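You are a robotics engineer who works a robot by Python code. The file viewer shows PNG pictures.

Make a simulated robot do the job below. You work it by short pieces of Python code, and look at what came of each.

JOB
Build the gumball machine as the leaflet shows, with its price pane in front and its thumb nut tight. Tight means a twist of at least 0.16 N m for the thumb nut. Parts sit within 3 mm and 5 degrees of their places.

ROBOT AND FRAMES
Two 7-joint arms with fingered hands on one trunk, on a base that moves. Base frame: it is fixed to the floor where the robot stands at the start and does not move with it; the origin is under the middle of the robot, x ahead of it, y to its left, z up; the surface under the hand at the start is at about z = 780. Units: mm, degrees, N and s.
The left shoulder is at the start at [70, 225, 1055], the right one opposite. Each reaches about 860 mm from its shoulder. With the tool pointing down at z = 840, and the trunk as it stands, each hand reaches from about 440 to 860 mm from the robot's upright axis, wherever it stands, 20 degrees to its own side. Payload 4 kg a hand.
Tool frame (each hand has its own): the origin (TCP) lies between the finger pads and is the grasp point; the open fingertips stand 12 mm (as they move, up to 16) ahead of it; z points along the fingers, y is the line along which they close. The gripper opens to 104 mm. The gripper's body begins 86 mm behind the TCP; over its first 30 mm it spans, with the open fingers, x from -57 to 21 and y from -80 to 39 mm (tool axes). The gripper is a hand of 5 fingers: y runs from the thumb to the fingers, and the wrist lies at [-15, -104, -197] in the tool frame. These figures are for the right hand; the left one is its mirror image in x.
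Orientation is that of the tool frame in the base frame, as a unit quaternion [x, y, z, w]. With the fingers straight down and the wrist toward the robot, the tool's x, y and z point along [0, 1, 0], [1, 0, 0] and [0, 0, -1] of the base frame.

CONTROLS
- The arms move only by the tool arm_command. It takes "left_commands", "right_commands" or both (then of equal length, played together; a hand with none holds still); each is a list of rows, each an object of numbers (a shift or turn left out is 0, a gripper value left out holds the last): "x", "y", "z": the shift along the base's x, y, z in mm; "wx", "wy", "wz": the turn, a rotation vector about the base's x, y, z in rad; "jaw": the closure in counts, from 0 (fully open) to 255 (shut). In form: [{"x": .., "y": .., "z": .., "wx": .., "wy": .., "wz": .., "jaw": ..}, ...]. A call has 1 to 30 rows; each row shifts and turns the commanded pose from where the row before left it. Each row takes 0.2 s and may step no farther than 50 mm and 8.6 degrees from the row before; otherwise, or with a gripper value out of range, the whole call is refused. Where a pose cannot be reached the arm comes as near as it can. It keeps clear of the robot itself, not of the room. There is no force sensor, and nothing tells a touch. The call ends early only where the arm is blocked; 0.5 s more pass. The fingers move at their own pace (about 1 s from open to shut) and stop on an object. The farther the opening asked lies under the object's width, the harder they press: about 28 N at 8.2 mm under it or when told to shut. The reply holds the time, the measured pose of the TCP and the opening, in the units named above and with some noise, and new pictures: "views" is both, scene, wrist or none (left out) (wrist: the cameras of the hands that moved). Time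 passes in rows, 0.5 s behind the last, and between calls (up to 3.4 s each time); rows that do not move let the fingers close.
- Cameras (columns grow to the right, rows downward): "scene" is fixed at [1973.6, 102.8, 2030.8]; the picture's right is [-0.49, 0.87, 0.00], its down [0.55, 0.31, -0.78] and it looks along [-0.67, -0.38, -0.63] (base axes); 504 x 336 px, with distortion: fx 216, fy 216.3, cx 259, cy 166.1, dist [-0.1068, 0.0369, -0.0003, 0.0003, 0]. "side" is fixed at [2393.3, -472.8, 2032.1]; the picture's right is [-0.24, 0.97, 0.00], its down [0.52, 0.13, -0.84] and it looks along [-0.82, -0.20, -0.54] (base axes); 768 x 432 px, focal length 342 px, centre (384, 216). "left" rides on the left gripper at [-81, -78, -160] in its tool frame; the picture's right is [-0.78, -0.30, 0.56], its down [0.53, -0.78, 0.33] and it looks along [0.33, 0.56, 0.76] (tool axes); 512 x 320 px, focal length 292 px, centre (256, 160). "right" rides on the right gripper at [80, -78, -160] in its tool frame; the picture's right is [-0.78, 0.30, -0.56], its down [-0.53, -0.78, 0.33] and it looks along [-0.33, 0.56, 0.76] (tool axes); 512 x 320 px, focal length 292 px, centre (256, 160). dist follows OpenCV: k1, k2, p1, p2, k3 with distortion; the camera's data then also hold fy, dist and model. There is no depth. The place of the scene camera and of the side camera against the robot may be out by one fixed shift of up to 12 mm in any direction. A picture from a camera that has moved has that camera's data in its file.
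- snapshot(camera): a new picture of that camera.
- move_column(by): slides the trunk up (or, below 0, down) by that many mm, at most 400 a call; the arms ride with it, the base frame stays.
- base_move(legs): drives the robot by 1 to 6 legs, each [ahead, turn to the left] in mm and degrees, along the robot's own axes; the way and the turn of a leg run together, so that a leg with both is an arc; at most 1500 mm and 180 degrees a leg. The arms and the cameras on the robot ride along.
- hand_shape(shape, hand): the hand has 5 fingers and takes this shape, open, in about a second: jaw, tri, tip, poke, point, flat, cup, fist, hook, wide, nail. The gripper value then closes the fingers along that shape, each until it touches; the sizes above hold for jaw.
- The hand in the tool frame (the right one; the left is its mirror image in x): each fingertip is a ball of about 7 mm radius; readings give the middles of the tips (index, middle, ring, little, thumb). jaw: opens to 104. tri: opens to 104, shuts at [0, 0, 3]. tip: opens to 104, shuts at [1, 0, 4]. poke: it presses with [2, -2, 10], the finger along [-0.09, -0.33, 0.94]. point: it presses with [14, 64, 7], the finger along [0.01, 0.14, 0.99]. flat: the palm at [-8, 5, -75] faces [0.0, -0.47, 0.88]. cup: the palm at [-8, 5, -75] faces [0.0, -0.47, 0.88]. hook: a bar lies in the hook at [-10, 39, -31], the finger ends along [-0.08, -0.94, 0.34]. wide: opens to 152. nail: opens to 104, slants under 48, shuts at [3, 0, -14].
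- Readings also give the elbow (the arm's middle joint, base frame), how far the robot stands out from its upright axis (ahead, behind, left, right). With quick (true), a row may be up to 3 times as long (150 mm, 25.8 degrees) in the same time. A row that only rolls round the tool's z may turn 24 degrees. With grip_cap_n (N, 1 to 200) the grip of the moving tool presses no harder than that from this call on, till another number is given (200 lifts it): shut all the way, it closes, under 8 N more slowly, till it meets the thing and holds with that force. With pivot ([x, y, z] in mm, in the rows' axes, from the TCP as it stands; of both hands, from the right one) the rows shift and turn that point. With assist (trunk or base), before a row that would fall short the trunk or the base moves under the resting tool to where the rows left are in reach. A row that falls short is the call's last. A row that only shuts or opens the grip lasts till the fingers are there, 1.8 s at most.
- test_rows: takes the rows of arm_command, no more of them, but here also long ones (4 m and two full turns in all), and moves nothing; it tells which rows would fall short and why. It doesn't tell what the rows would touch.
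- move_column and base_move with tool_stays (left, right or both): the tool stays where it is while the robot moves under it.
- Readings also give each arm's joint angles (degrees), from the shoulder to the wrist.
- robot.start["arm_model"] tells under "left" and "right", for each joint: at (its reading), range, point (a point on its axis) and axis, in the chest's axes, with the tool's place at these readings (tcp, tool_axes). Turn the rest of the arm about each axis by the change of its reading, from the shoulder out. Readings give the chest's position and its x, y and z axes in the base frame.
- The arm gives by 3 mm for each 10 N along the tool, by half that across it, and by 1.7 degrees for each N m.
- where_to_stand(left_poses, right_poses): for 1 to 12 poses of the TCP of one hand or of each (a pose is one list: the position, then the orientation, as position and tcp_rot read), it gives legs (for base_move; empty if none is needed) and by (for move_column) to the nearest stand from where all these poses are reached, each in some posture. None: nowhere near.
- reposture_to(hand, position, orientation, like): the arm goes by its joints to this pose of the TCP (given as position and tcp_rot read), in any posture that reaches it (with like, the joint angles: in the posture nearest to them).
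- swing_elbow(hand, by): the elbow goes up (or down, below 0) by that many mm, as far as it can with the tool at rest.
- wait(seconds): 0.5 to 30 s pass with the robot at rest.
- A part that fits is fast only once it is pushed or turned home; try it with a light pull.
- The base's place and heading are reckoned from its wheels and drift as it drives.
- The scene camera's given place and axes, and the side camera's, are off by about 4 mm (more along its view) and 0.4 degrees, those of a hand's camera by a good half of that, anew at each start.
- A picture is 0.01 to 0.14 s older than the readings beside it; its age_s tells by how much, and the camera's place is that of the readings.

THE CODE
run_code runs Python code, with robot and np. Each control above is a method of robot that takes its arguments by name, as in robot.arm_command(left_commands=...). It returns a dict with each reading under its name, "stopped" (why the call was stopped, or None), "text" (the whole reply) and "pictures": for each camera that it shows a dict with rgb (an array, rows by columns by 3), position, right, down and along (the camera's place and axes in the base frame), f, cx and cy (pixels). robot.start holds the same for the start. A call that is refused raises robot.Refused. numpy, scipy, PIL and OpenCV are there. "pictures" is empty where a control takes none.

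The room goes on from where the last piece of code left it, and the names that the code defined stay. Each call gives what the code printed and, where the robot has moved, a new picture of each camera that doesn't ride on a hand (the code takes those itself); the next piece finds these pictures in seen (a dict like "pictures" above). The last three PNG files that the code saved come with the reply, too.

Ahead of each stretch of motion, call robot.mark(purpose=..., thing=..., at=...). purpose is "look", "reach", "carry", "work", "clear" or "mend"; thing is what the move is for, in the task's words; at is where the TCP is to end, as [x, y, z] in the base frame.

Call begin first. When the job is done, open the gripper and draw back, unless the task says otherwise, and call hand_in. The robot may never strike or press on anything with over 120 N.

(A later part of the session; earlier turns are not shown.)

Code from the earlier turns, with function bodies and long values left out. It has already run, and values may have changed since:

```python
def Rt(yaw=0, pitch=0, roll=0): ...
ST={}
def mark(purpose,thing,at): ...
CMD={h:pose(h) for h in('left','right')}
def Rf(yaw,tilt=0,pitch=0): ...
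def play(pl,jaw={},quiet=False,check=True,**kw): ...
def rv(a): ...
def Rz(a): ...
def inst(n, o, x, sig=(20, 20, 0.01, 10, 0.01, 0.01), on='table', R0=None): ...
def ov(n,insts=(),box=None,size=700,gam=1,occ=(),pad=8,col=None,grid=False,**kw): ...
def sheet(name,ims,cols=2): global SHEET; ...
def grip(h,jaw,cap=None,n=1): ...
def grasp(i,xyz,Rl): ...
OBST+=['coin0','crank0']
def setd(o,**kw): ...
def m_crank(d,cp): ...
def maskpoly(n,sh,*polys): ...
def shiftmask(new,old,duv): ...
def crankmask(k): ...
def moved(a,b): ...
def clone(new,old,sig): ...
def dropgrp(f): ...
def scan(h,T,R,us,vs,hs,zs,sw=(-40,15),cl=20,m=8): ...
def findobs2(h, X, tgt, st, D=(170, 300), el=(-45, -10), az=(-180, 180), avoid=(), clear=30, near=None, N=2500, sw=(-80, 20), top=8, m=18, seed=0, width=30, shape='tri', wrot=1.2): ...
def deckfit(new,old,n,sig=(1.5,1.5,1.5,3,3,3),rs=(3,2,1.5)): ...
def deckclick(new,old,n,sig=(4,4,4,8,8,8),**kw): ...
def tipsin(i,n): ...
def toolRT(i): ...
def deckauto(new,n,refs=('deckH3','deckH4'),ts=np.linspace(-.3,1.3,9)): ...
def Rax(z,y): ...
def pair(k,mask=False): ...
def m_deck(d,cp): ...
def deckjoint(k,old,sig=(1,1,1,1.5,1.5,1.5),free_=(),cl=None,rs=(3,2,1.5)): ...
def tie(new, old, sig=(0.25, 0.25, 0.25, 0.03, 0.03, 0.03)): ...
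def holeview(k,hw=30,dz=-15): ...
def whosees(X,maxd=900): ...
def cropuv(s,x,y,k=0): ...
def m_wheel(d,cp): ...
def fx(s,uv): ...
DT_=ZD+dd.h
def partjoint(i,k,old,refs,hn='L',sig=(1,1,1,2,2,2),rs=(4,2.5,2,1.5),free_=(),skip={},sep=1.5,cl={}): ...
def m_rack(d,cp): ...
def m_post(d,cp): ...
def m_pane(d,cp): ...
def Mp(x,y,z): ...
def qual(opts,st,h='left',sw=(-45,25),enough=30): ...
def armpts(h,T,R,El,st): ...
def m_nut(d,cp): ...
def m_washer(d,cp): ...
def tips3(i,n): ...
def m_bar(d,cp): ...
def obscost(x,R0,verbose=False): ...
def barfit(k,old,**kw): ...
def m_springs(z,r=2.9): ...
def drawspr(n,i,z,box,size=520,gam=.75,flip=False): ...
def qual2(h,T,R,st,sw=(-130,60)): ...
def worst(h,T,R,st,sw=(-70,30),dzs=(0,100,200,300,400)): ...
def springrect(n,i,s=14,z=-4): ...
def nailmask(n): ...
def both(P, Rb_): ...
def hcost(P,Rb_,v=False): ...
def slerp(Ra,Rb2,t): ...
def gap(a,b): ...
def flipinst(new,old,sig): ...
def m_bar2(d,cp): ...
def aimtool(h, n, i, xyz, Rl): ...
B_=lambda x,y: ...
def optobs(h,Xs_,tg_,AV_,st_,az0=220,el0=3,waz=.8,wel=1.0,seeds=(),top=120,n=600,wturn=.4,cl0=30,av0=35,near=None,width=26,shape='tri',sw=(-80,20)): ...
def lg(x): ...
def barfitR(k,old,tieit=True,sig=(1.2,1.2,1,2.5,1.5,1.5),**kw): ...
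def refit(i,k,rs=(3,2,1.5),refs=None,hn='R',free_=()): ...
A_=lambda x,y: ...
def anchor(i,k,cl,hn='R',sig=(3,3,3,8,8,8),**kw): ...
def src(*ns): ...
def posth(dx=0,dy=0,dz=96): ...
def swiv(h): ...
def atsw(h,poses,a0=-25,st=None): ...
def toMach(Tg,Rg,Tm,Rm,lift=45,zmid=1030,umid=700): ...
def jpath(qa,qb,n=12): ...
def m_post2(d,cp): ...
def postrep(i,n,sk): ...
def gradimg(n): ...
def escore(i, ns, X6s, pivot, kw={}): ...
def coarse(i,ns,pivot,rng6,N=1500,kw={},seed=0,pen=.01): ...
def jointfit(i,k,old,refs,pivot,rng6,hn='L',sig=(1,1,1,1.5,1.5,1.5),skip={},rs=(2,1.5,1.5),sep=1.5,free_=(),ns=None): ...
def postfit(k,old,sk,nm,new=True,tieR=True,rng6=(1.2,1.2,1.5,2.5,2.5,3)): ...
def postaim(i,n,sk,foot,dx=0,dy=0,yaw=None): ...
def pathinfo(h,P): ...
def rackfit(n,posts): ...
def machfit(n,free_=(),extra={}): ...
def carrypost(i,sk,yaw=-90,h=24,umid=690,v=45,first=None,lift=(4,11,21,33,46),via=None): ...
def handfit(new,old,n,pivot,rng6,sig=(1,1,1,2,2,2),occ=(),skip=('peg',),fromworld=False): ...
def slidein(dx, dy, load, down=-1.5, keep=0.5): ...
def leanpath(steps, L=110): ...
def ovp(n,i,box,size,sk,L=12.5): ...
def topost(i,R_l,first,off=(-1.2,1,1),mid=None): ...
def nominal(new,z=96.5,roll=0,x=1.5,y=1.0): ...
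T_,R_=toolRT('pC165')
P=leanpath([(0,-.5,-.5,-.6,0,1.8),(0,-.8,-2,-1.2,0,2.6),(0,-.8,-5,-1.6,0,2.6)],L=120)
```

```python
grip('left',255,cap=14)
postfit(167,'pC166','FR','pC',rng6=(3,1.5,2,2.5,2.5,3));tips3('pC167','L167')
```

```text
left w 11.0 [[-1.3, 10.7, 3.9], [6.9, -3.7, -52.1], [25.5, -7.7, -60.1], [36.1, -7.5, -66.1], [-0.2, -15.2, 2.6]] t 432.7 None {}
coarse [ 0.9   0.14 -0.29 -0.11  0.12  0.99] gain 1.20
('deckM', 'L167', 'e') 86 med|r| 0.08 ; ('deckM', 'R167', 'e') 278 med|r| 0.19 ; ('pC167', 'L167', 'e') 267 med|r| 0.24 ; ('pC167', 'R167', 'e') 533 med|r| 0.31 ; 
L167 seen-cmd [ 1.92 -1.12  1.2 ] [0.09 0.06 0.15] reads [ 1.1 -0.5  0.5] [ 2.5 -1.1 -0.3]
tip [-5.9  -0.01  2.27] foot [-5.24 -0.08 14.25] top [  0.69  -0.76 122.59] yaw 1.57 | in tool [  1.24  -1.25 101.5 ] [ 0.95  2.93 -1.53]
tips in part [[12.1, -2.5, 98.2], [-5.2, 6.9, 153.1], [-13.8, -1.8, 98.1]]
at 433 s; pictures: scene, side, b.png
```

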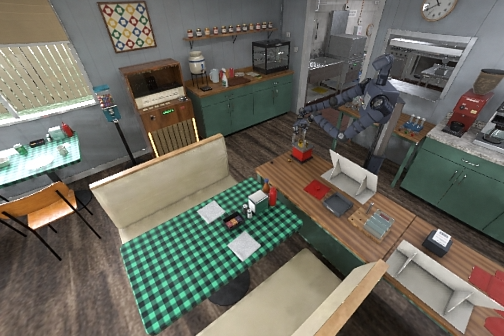

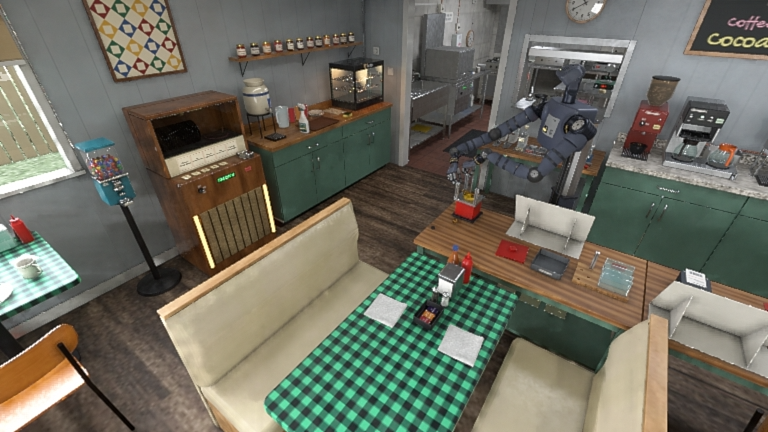

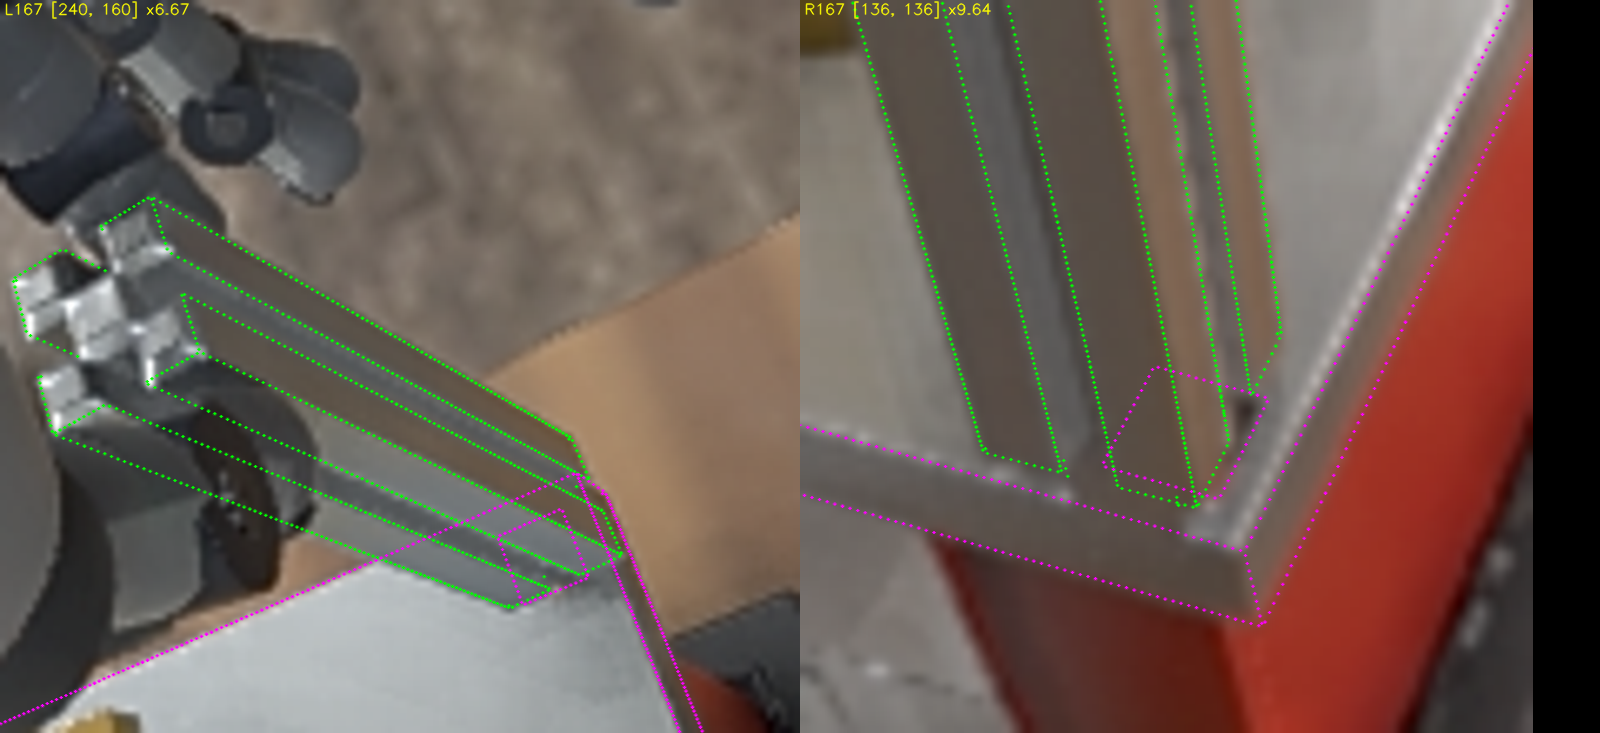

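```python
T0,R0=CMD['left'];tg=postaim('pC167','L167','FR',15.2,dx=-.6,dy=.1)
play({'left':[(T0+[0,0,1.5],R0),(tg[0]+[0,0,.5],tg[1]),tg]})
postfit(168,'pC167','FR','pC',rng6=(2,1.5,2,2.5,2.5,3));tips3('pC168','L168')
```

```text
step [-0.81  0.92  0.93] [-0.52 -3.11 -1.58]
EXTRA {"left joints allow a turn about the tool's z of": [80.0, -50.0]}
left at [ 379.2 -283.8 1033.5] ypr [-91.8   3.   -1.4] err [ 2.  -1.3 -0.1] [ 0.  -0.1 -0.4] w 10.2 q [38, 4, -50, 80, 28, -62, 7] elb [ 438  135 1174] {'cam': 121, 'wrist': 34, 'fore': 96, 'leaf': 85} n 3 t 433.8
coarse [ 0.14 -0.02 -0.27 -1.22  0.32 -1.75] gain 1.17
('deckM', 'L168', 'e') 106 med|r| 0.10 ; ('deckM', 'R168', 'e') 295 med|r| 0.20 ; ('pC168', 'L168', 'e') 286 med|r| 0.25 ; ('pC168', 'R168', 'e') 533 med|r| 0.33 ; 
L168 seen-cmd [ 2.92 -1.66  0.62] [ 0.1  -0.16 -0.03] reads [ 2.  -1.3 -0.1] [ 3. -2. -0.]
tip [-1.34  0.55  2.19] foot [-1.17  0.46 14.19] top [  0.42  -0.38 122.67] yaw -1.66 | in tool [  1.31  -1.03 101.83] [ 2.37  3.35 -0.49]
tips in part [[12.3, -1.9, 98.6], [-5.4, 7.5, 159.3], [-13.7, -1.9, 98.3]]
at 434 s; pictures: scene, side, b.png
```

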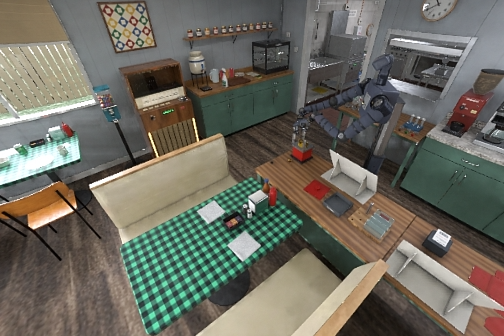

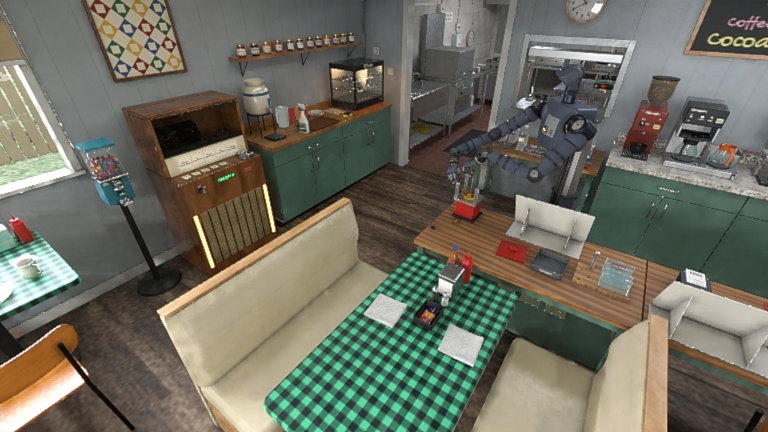

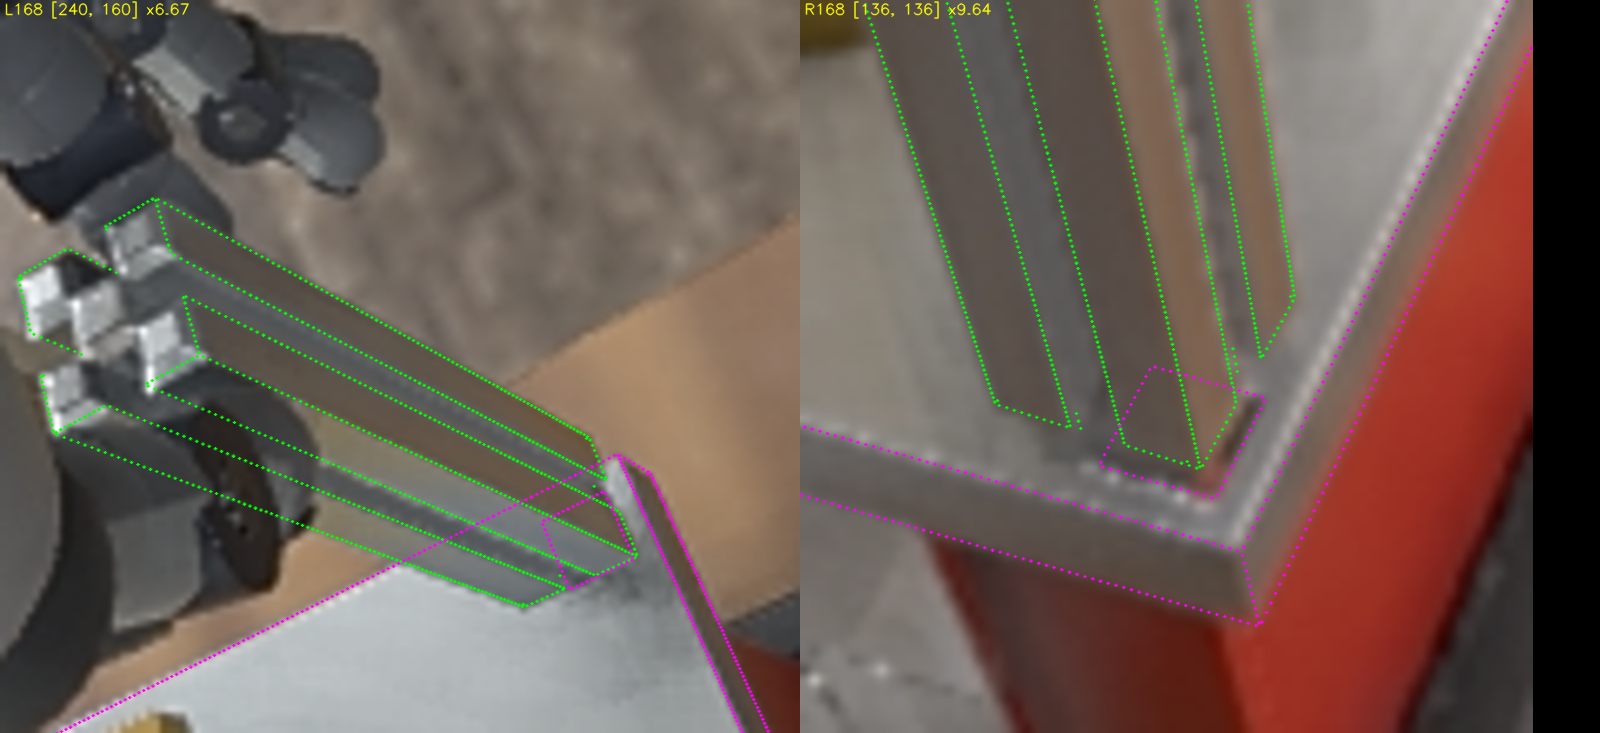

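```python
def nudge(dx,dy,yaw=0,up=.3,down=-1.5,L=115,trans=.4):
    T0,R0=CMD['left'];P=[]
    for f,z in((.5,up),(1,up*.5),(1.15,down)):
        P.append((T0+[dx*f*trans,dy*f*trans,z],rv(np.degrees(np.array([dy,-dx,0])*f*(1-trans)/L))@Rz(yaw*min(1,f*1.5))@R0))
    play({'left':P})
nudge(1.6,-.55,1.3)
postfit(169,'pC168','FR','pC',rng6=(1.5,1.5,2,2,2,3));tips3('pC169','L169')
```

```text
EXTRA {"left joints allow a turn about the tool's z of": [80.0, -50.0]}
left at [ 380.  -282.5 1032.4] ypr [-90.2   3.3  -1.1] err [2.1 0.3 0.3] [-0.1  0.2 -0.1] w 10.2 q [38, 4, -50, 80, 26, -62, 9] elb [ 430  137 1175] {'cam': 122, 'wrist': 33, 'fore': 97, 'leaf': 89} n 3 t 435.4
coarse [ 0.67  0.44  0.82 -1.11  0.23  0.11] gain 1.14
('deckM', 'L169', 'e') 107 med|r| 0.08 ; ('deckM', 'R169', 'e') 295 med|r| 0.17 ; ('pC169', 'L169', 'e') 298 med|r| 0.26 ; ('pC169', 'R169', 'e') 543 med|r| 0.30 ; 
L169 seen-cmd [ 2.19 -0.92  1.52] [-0.01  0.17  0.12] reads [2.1 0.3 0.3] [2.4 1.1 0.8]
tip [-3.22  0.53  2.11] foot [-2.82  0.49 14.11] top [  0.79   0.09 122.55] yaw -0.35 | in tool [  1.24  -1.3  101.32] [2.43 3.48 0.81]
tips in part [[12.2, -2.1, 98.1], [-5.6, 5.9, 158.9], [-13.8, -2.1, 97.8]]
at 435 s; pictures: scene, side, b.png
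```

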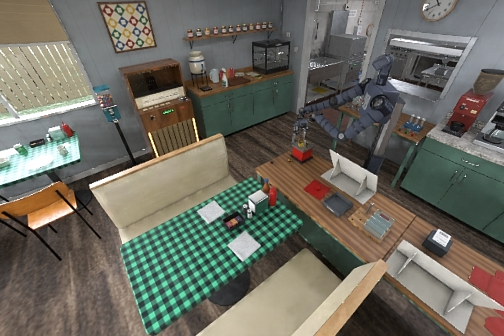

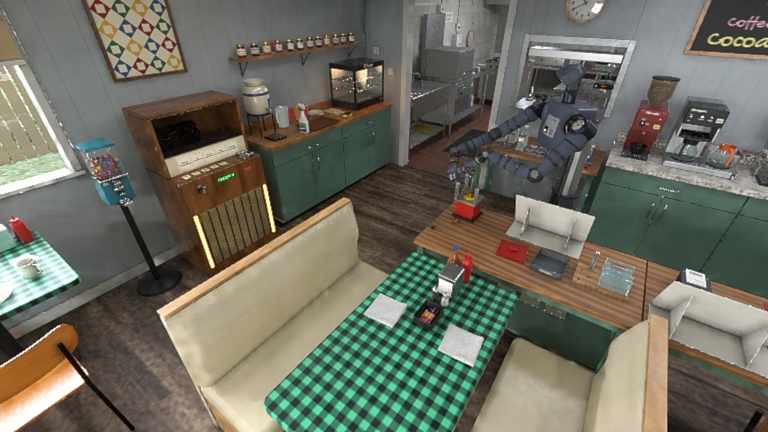

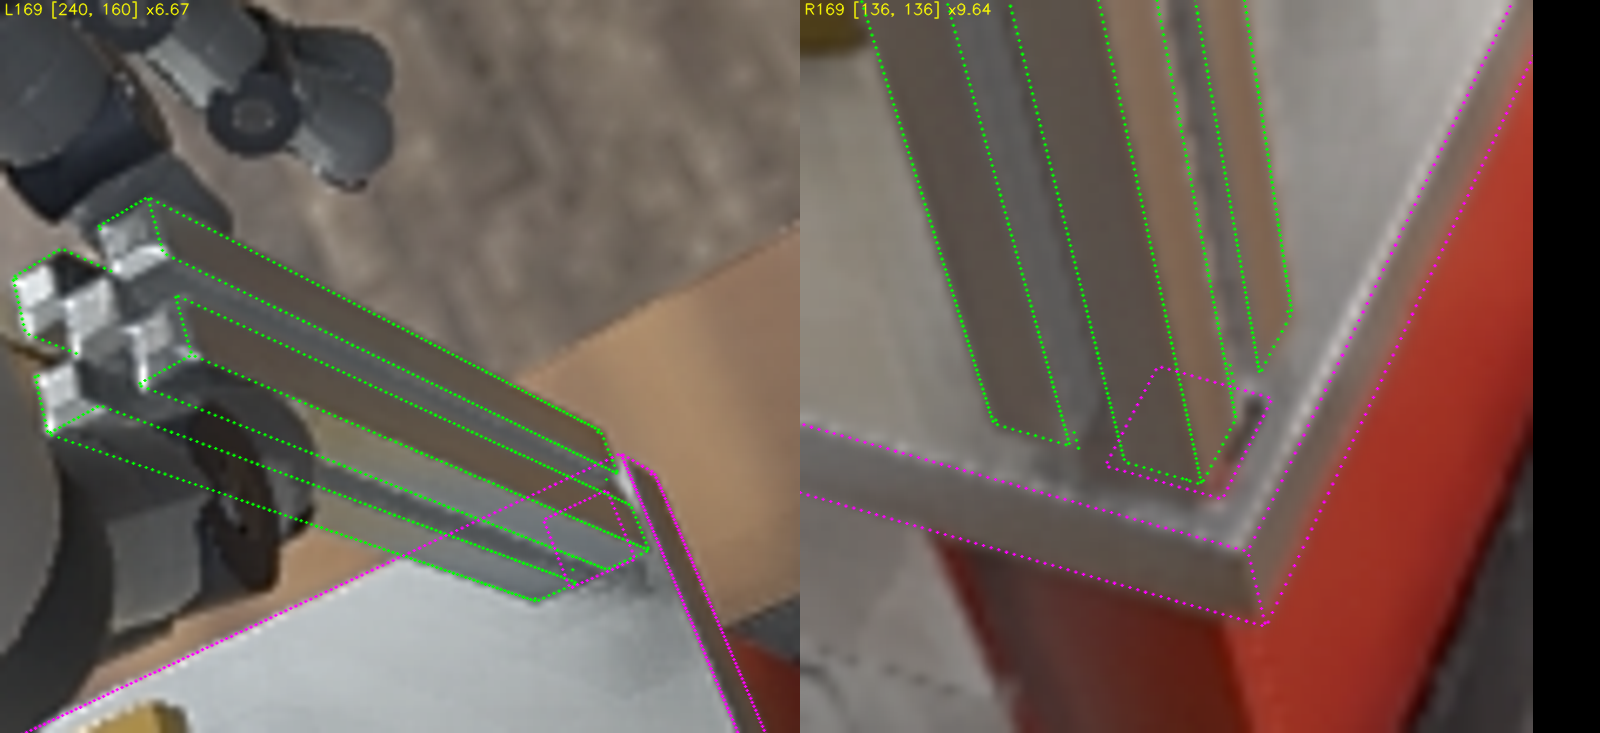

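```python
T0,R0=CMD['left']
play({'left':[(T0+[1.3,-.3,1.5],R0),(T0+[3,-.5,1.5],R0),(T0+[4.6,-.5,1.2],R0),(T0+[5.2,-.5,-.7],R0)]})
postfit(170,'pC169','FR','pC',rng6=(1.5,1.5,2,2,2,3));tips3('pC170','L170')
```

```text
EXTRA {"left joints allow a turn about the tool's z of": [80.0, -50.0]}
left at [ 383.6 -283.1 1031.5] ypr [-90.2   3.3  -1.1] err [0.5 0.2 0.1] [-0.1  0.2 -0.1] w 9.7 q [38, 4, -50, 80, 27, -62, 8] elb [ 432  136 1175] {'cam': 120, 'wrist': 30, 'fore': 95, 'leaf': 88} n 4 t 436.7
coarse [ 0.54  0.15 -0.12 -2.07  0.14  1.03] gain 1.30
('deckM', 'L170', 'e') 110 med|r| 0.06 ; ('deckM', 'R170', 'e') 286 med|r| 0.15 ; ('pC170', 'L170', 'e') 311 med|r| 0.29 ; ('pC170', 'R170', 'e') 546 med|r| 0.31 ; 
L170 seen-cmd [ 1.5  -0.53  1.67] [-0.02  0.23  0.14] reads [0.5 0.2 0.1] [1.5 0.2 1.1]
tip [-3.11  0.54  1.77] foot [-2.2   0.5  13.74] top [  5.94   0.19 121.93] yaw 1.29 | in tool [  1.23  -1.67 101.28] [0.66 3.53 3.15]
tips in part [[12.2, -2.6, 98.0], [-4.4, 3.0, 160.2], [-13.8, -1.9, 97.7]]
at 437 s; pictures: scene, side, b.png
```

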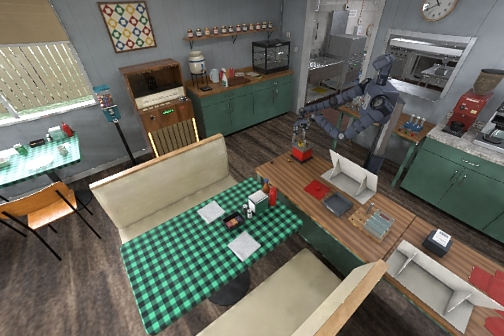

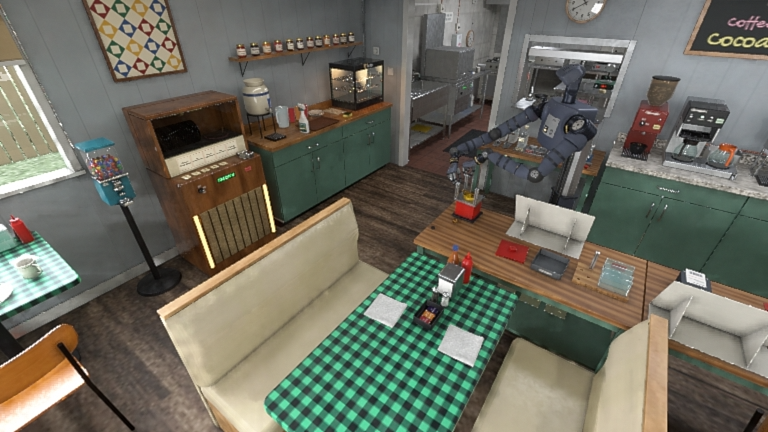

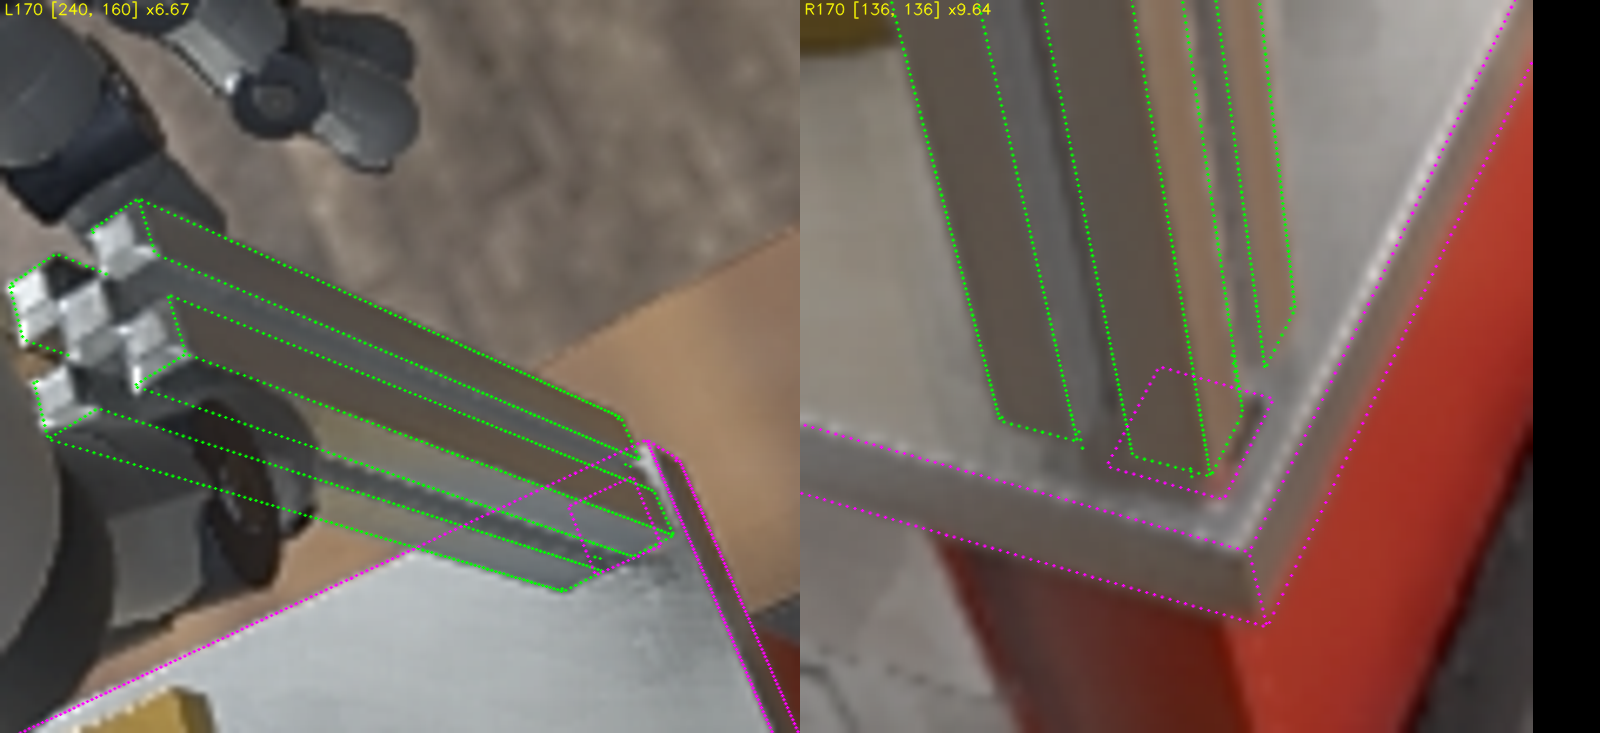

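```python
T0,R0=CMD['left'];R1=rv([0,-.7,0])@R0
play({'left':[(T0+[0,0,2],R0),(T0+[0,-.3,2.8],R1),(T0+[0,-.3,2.8],R1)]})
postfit(171,'pC170','FR','pC',rng6=(1.5,1.5,2,3,2,3));tips3('pC171','L171');print(ST['left_fingertips'])
```

```text
EXTRA {"left joints allow a turn about the tool's z of": [80.0, -50.0]}
left at [ 383.  -284.9 1033.7] ypr [-90.3   3.1  -0.3] err [-0.1 -1.3 -0.5] [ 0.1  0.1 -0.1] w 10.4 q [38, 4, -50, 80, 26, -62, 9] elb [ 434  135 1179] {'cam': 122, 'wrist': 34, 'fore': 97, 'leaf': 91} n 3 t 438.2
coarse [ 0.29  0.01  0.09  1.17 -1.69  1.83] gain 1.34
('deckM', 'L171', 'e') 122 med|r| 0.08 ; ('deckM', 'R171', 'e') 288 med|r| 0.15 ; ('pC171', 'L171', 'e') 293 med|r| 0.25 ; ('pC171', 'R171', 'e') 578 med|r| 0.30 ; 
L171 seen-cmd [ 1.5  -1.62  0.28] [0.13 0.13 0.17] reads [-0.1 -1.3 -0.5] [ 1.  -1.  -0.6]
tip [ 0.3  -3.48  2.92] foot [ 0.78 -3.2  14.91] top [  5.17  -0.66 123.29] yaw 3.52 | in tool [  1.55  -1.16 101.39] [-1.4   1.8   2.02]
tips in part [[12.3, -2.6, 97.8], [-2.1, 4.9, 160.3], [-14.0, -1.8, 98.3]]
[[-1.3, 10.7, 3.9], [8.0, -1.9, -58.8], [25.0, -3.4, -66.0], [36.6, -6.5, -70.2], [-1.1, -15.6, 2.6]]
at 438 s; pictures: scene, side, b.png
```

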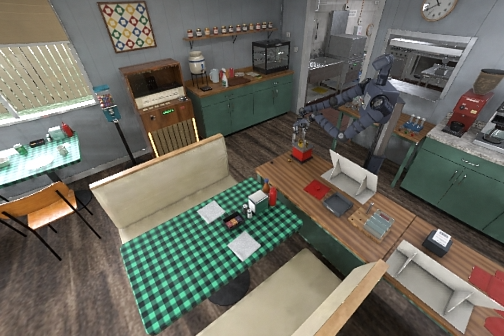

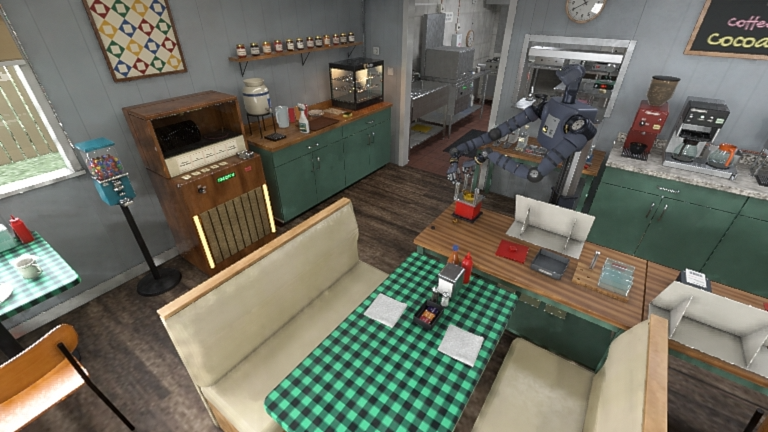

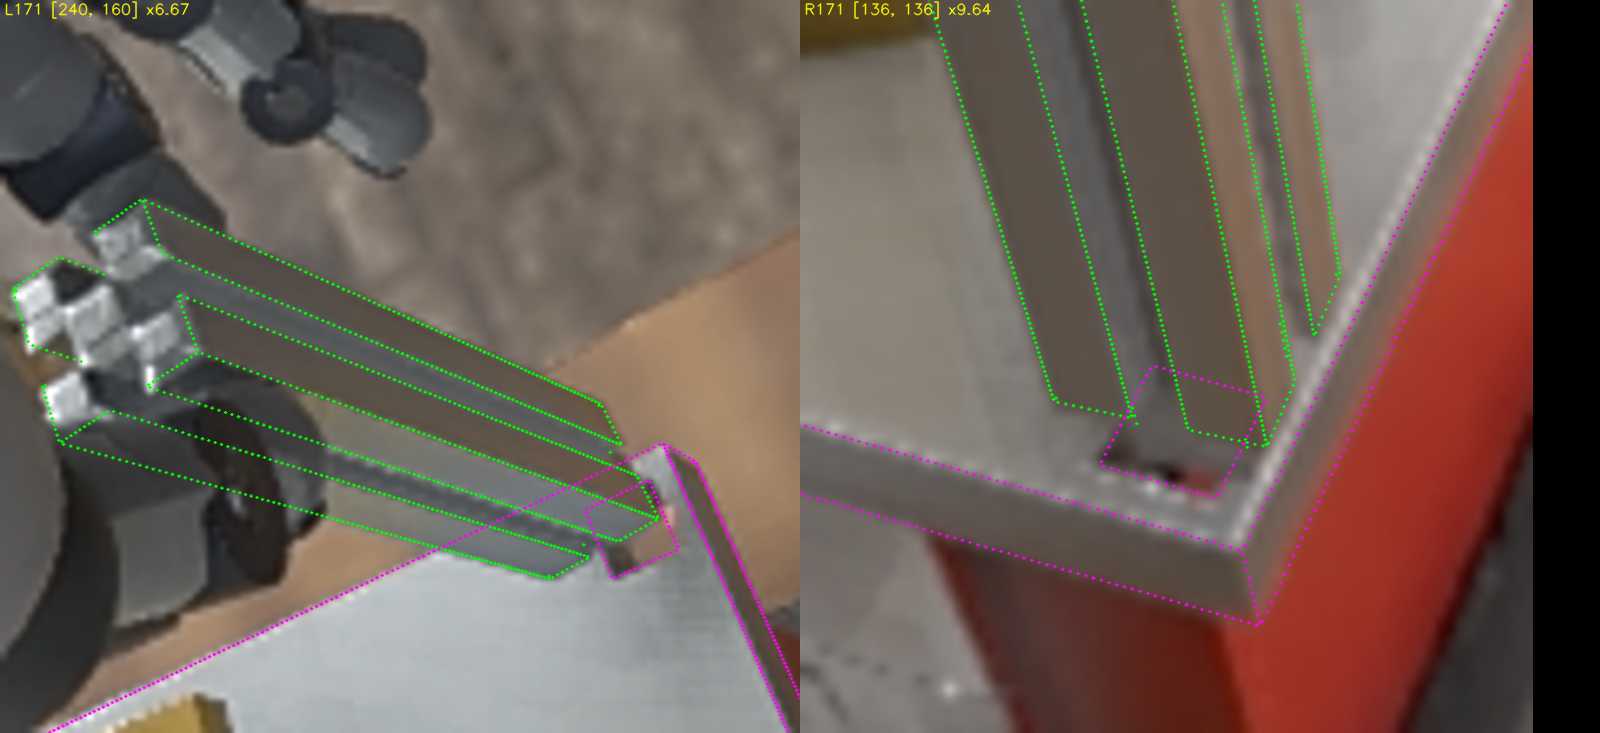

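```python
T0,R0=CMD['left'];R1=Rz(-2.8)@R0
play({'left':[(T0+[-.5,1.8,-.3],slerp(R0,R1,.6)),(T0+[-.7,3.2,-.8],R1),(T0+[-.7,4.0,-1.4],R1),(T0+[-.7,4.0,-2.8],R1)]})
postfit(172,'pC171','FR','pC',rng6=(1.5,1.5,2,3,2.5,3));tips3('pC172','L172');print(ST['left_fingertips'])
```

```text
EXTRA {"left joints allow a turn about the tool's z of": [80.0, -50.0]}
left at [ 382.1 -280.6 1032.3] ypr [-93.2   3.3  -0.4] err [-0.3 -1.   0.9] [-0.1  0.2 -0.2] w 11.1 q [38, 5, -51, 80, 29, -62, 6] elb [ 438  138 1176] {'cam': 120, 'wrist': 31, 'fore': 95, 'leaf': 87} n 4 t 439.5
coarse [ 0.34  0.92  0.03 -1.14 -0.41 -0.05] gain 1.16
('deckM', 'L172', 'e') 114 med|r| 0.10 ; ('deckM', 'R172', 'e') 293 med|r| 0.16 ; ('pC172', 'L172', 'e') 303 med|r| 0.32 ; ('pC172', 'R172', 'e') 543 med|r| 0.30 ; 
L172 seen-cmd [ 1.29 -0.64  1.58] [-0.02  0.17  0.06] reads [-0.3 -1.   0.9] [0.3 0.6 0. ]
tip [-2.45  0.78  1.87] foot [-1.72  1.1  13.85] top [  4.91   3.98 122.1 ] yaw -0.67 | in tool [  1.31  -1.72 101.01] [-0.13  1.64  3.09]
tips in part [[12.1, -2.8, 97.4], [-2.3, 3.1, 160.1], [-13.6, -0.4, 97.6]]
[[-1.3, 10.7, 3.9], [8.0, -1.9, -58.8], [25.0, -3.4, -66.0], [36.6, -6.5, -70.2], [1.1, -15.0, 3.0]]
at 439 s; pictures: scene, side, b.png
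```

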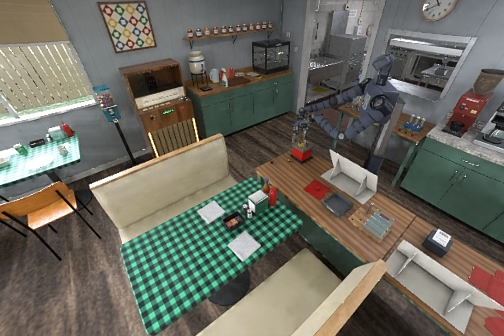

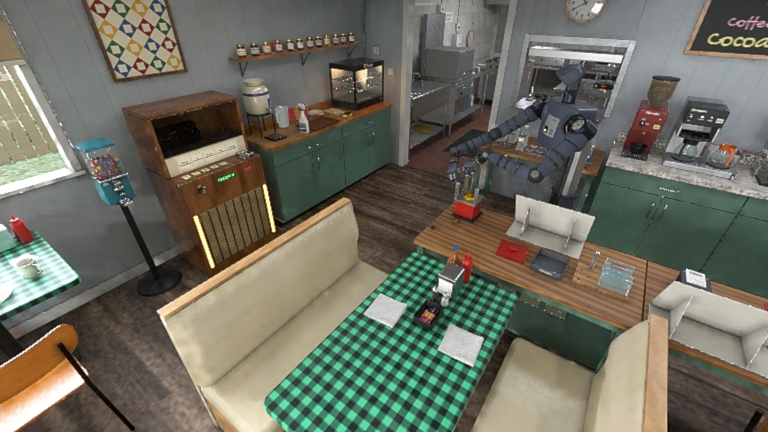

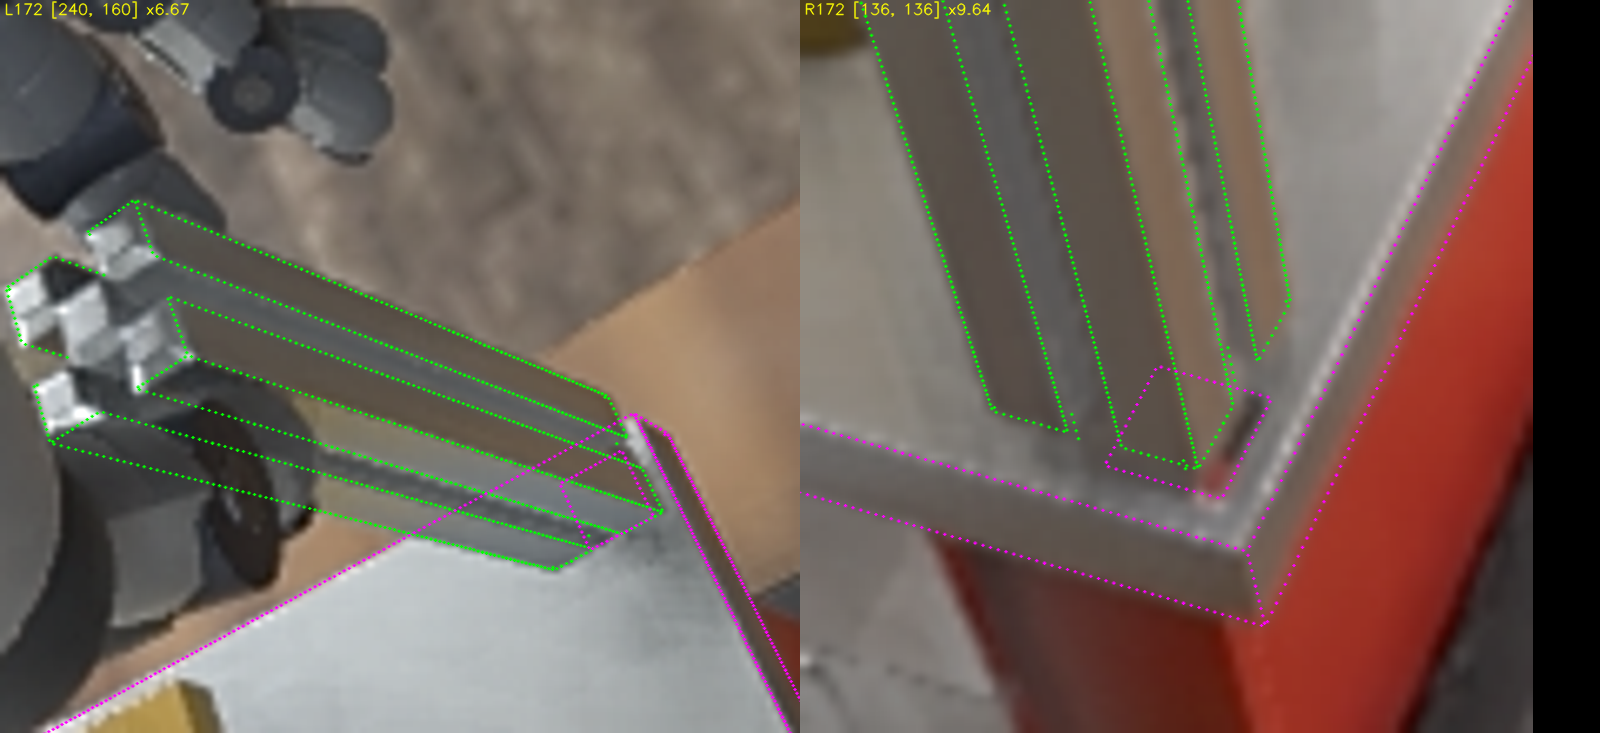

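```python
T0,R0=CMD['left'];R1=rv([0,-.6,0])@R0
play({'left':[(T0+[.4,-.5,1.4],R0),(T0+[.8,-1.2,2.3],R1),(T0+[.8,-1.2,2.3],R1),(T0+[.8,-1.2,1.8],R1),(T0+[.8,-.8,1.0],R1),(T0+[.8,0,.4],R1),(T0+[.8,.3,-.5],R1)]})
postfit(173,'pC172','FR','pC',rng6=(1.5,1.5,2,3,2.5,3));tips3('pC173','L173');print(ST['left_fingertips'])
```

```text
EXTRA {"left joints allow a turn about the tool's z of": [80.0, -50.0]}
left at [ 383.9 -279.8 1031.4] ypr [-93.1   3.1   0.3] err [ 0.6 -0.5  0.5] [ 0.1  0.  -0.1] w 10.2 q [38, 5, -51, 81, 28, -62, 6] elb [ 438  138 1176] {'cam': 120, 'wrist': 30, 'fore': 95, 'leaf': 87} n 7 t 441.1
coarse [ 0.25  0.08 -0.09 -0.32 -0.37  0.85] gain 1.09
('deckM', 'L173', 'e') 116 med|r| 0.08 ; ('deckM', 'R173', 'e') 294 med|r| 0.14 ; ('pC173', 'L173', 'e') 290 med|r| 0.27 ; ('pC173', 'R173', 'e') 547 med|r| 0.29 ; 
L173 seen-cmd [ 1.96 -1.1   1.4 ] [0.15 0.05 0.13] reads [ 0.6 -0.5  0.5] [ 2.1 -0.7  1.4]
tip [-0.31  0.56  0.76] foot [ 0.32  0.9  12.74] top [  6.01   4.   121.04] yaw 0.41 | in tool [  1.4   -1.46 101.41] [-1.15  1.34  3.31]
tips in part [[12.2, -2.8, 97.7], [-1.8, 3.2, 160.5], [-13.2, -2.3, 97.6]]
[[-1.3, 10.7, 3.9], [8.0, -1.9, -58.8], [25.0, -3.4, -66.0], [36.6, -6.5, -70.2], [-1.3, -14.7, 3.4]]
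at 441 s; pictures: scene, side, b.png
```

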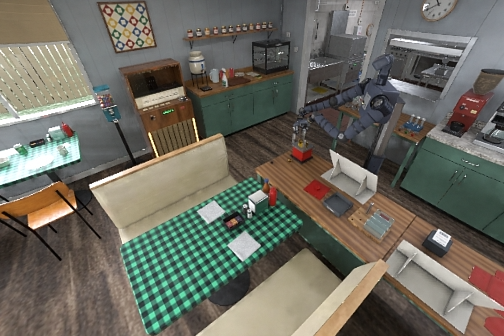

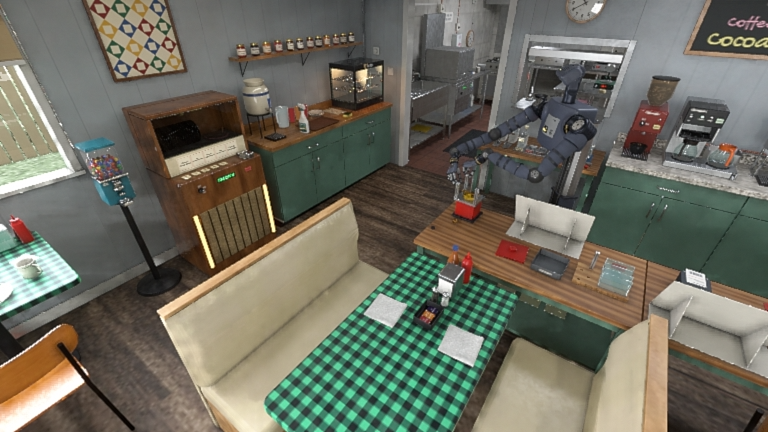

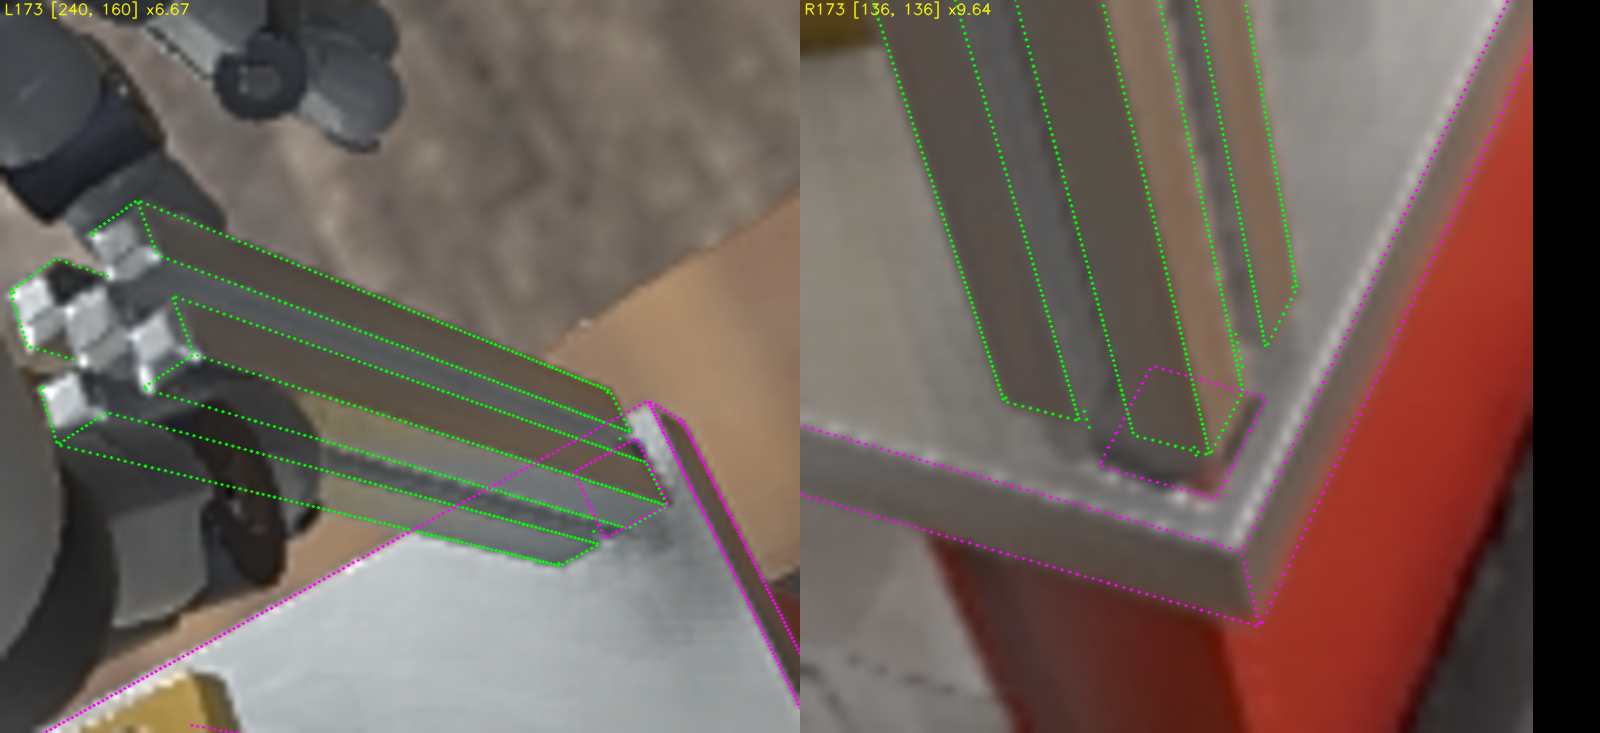

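```python
P=leanpath([(0,0,-2,-.3,-.1,0),(0,0,-5,-1.4,-.8,0),(0,0,-9.5,-2.6,-1.5,0),(0,0,-14,-2.8,-1.6,0)],L=115)
play({'left':P})
postfit(174,'pC173','FR','pC',rng6=(1.5,1.5,3,2,2,3))
```

```text
EXTRA {"left joints allow a turn about the tool's z of": [80.0, -40.0]}
left at [ 378.2 -283.7 1019.1] ypr [-93.1   1.6   2.9] err [ 0.6 -1.2  2.4] [-0.2  0.2 -0. ] w 12.1 q [38, 3, -53, 78, 25, -62, 6] elb [ 429  131 1179] {'cam': 116, 'wrist': 33, 'fore': 91, 'leaf': 93} n 4 t 442.4
coarse [-0.21  0.3   0.24  0.55  0.74 -0.57] gain 1.17
('deckM', 'L174', 'e') 92 med|r| 0.11 ; ('deckM', 'R174', 'e') 279 med|r| 0.16 ; ('pC174', 'L174', 'e') 310 med|r| 0.31 ; ('pC174', 'R174', 'e') 506 med|r| 0.31 ; 
L174 seen-cmd [ 1.12 -2.42  3.1 ] [-0.19  0.21  0.12] reads [ 0.6 -1.2  2.4] [ 0.7 -2.2  2.7]
tip [ -0.64   0.44 -11.01] foot [-0.63  0.33  0.99] top [ -0.61  -0.68 109.48] yaw -0.59 | in tool [  1.78  -1.46 100.64] [-0.2   2.15  2.91]
at 442 s; pictures: scene, side, b.png
```

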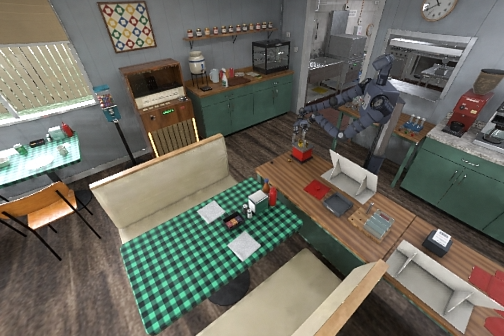

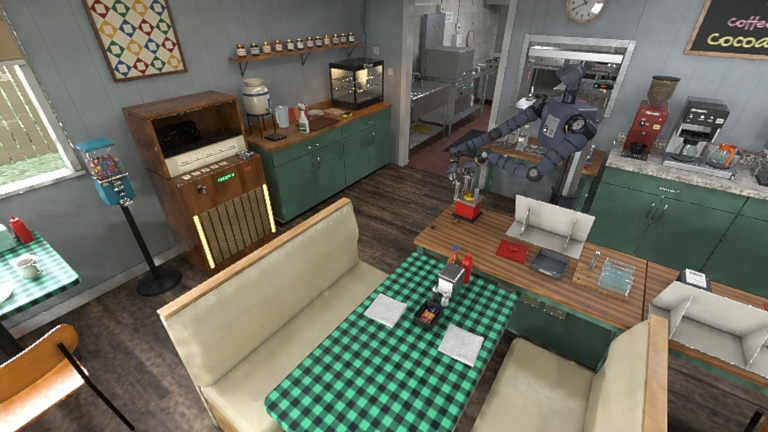

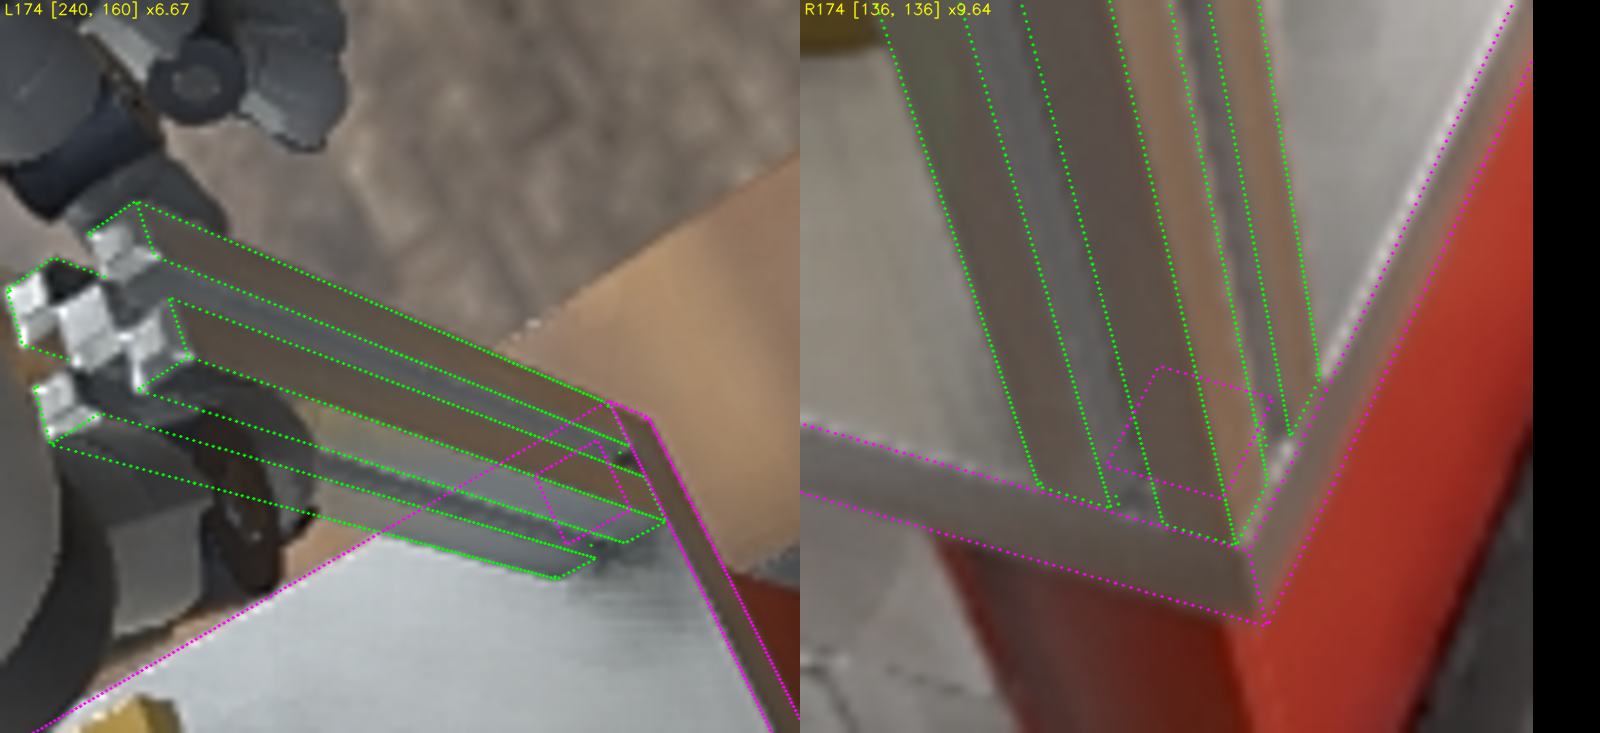

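```python
inst('PFR','post',[-66.2-.2,-66.2+.1,DT_,0,0,0],(.4,.4,.3,1.5,.7,.7),on='base');OBST.append('PFR')
first=lambda T0,R0:[(T0+[-3,4,30],R0),(T0+[0,110,45],R0),(T0+[110,250,40],Rz(10)@R0)]
for nm,Rl in (('y-90',Rt(-90,0)),('y-90 t+8',Rf(-90,8)),('y0 t-20',Rf(0,-20)),('y0 t-14 p-10',Rf(0,-14,-10))):
    print(nm);Tg,Rg=grasp('postNL',(0,0,96),Rl);R0=CMD['left'][1]
    P=topost('postNL',Rl,first,mid=[(np.array([650,170,1025.]),slerp(R0,Rg,.5) if nm[1]=='0' else Rt(-65)),(np.array([655,420,980.]),slerp(R0,Rg,.9) if nm[1]=='0' else Rt(-75))])
```

```text
y-90
check 8 {'hand-PFR': (12, 0, 11), 'hand-base': (32, 3, 20)}
check 20 {'hand-leaf': (37, 1, 12), 'hand-postNL': (10, 19, 16), 'hand-pane0': (12, 18, 11), 'hand-pane1': (41, 18, 11)}
end q [-21.  79. -76.  51.  36.  64.  18.] min margin 20 max q2 103 elb [ 507.  524. 1351.] leaf 58 n 28
y-90 t+8
check 8 {'hand-PFR': (12, 0, 11), 'hand-base': (32, 3, 20)}
check 20 {'hand-leaf': (37, 1, 12), 'hand-postNL': (10, 16, 16), 'hand-pane0': (12, 18, 11), 'hand-pane1': (41, 18, 11)}
end q [-24.  81. -77.  57.  48.  61.   3.] min margin 20 max q2 103 elb [ 509.  526. 1361.] leaf 58 n 28
y0 t-20
check 8 {'hand-PFR': (12, 0, 11), 'hand-base': (32, 3, 20)}
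check 20 {'hand-leaf': (30, 19, 14), 'hand-postNL': (10, 19, 24), 'hand-pane0': (17, 19, 20), 'hand-pane1': (23, 19, 19)}
end q [-44.  17.  60.  74.  91. -46. -39.] min margin 15 max q2 66 elb [ 227.  521. 1198.] leaf 57 n 28
y0 t-14 p-10
check 8 {'hand-PFR': (12, 0, 11), 'hand-base': (32, 3, 20)}
check 20 {'hand-leaf': (36, 1, 12), 'hand-postNL': (9, 19, 24), 'hand-pane0': (22, 19, 20), 'hand-pane1': (21, 19, 19)}
end q [-46.  21.  56.  78.  75. -48. -20.] min margin 14 max q2 68 elb [ 244.  537. 1211.] leaf 57 n 28
at 442 s; pictures: none, as the robot has not moved
```

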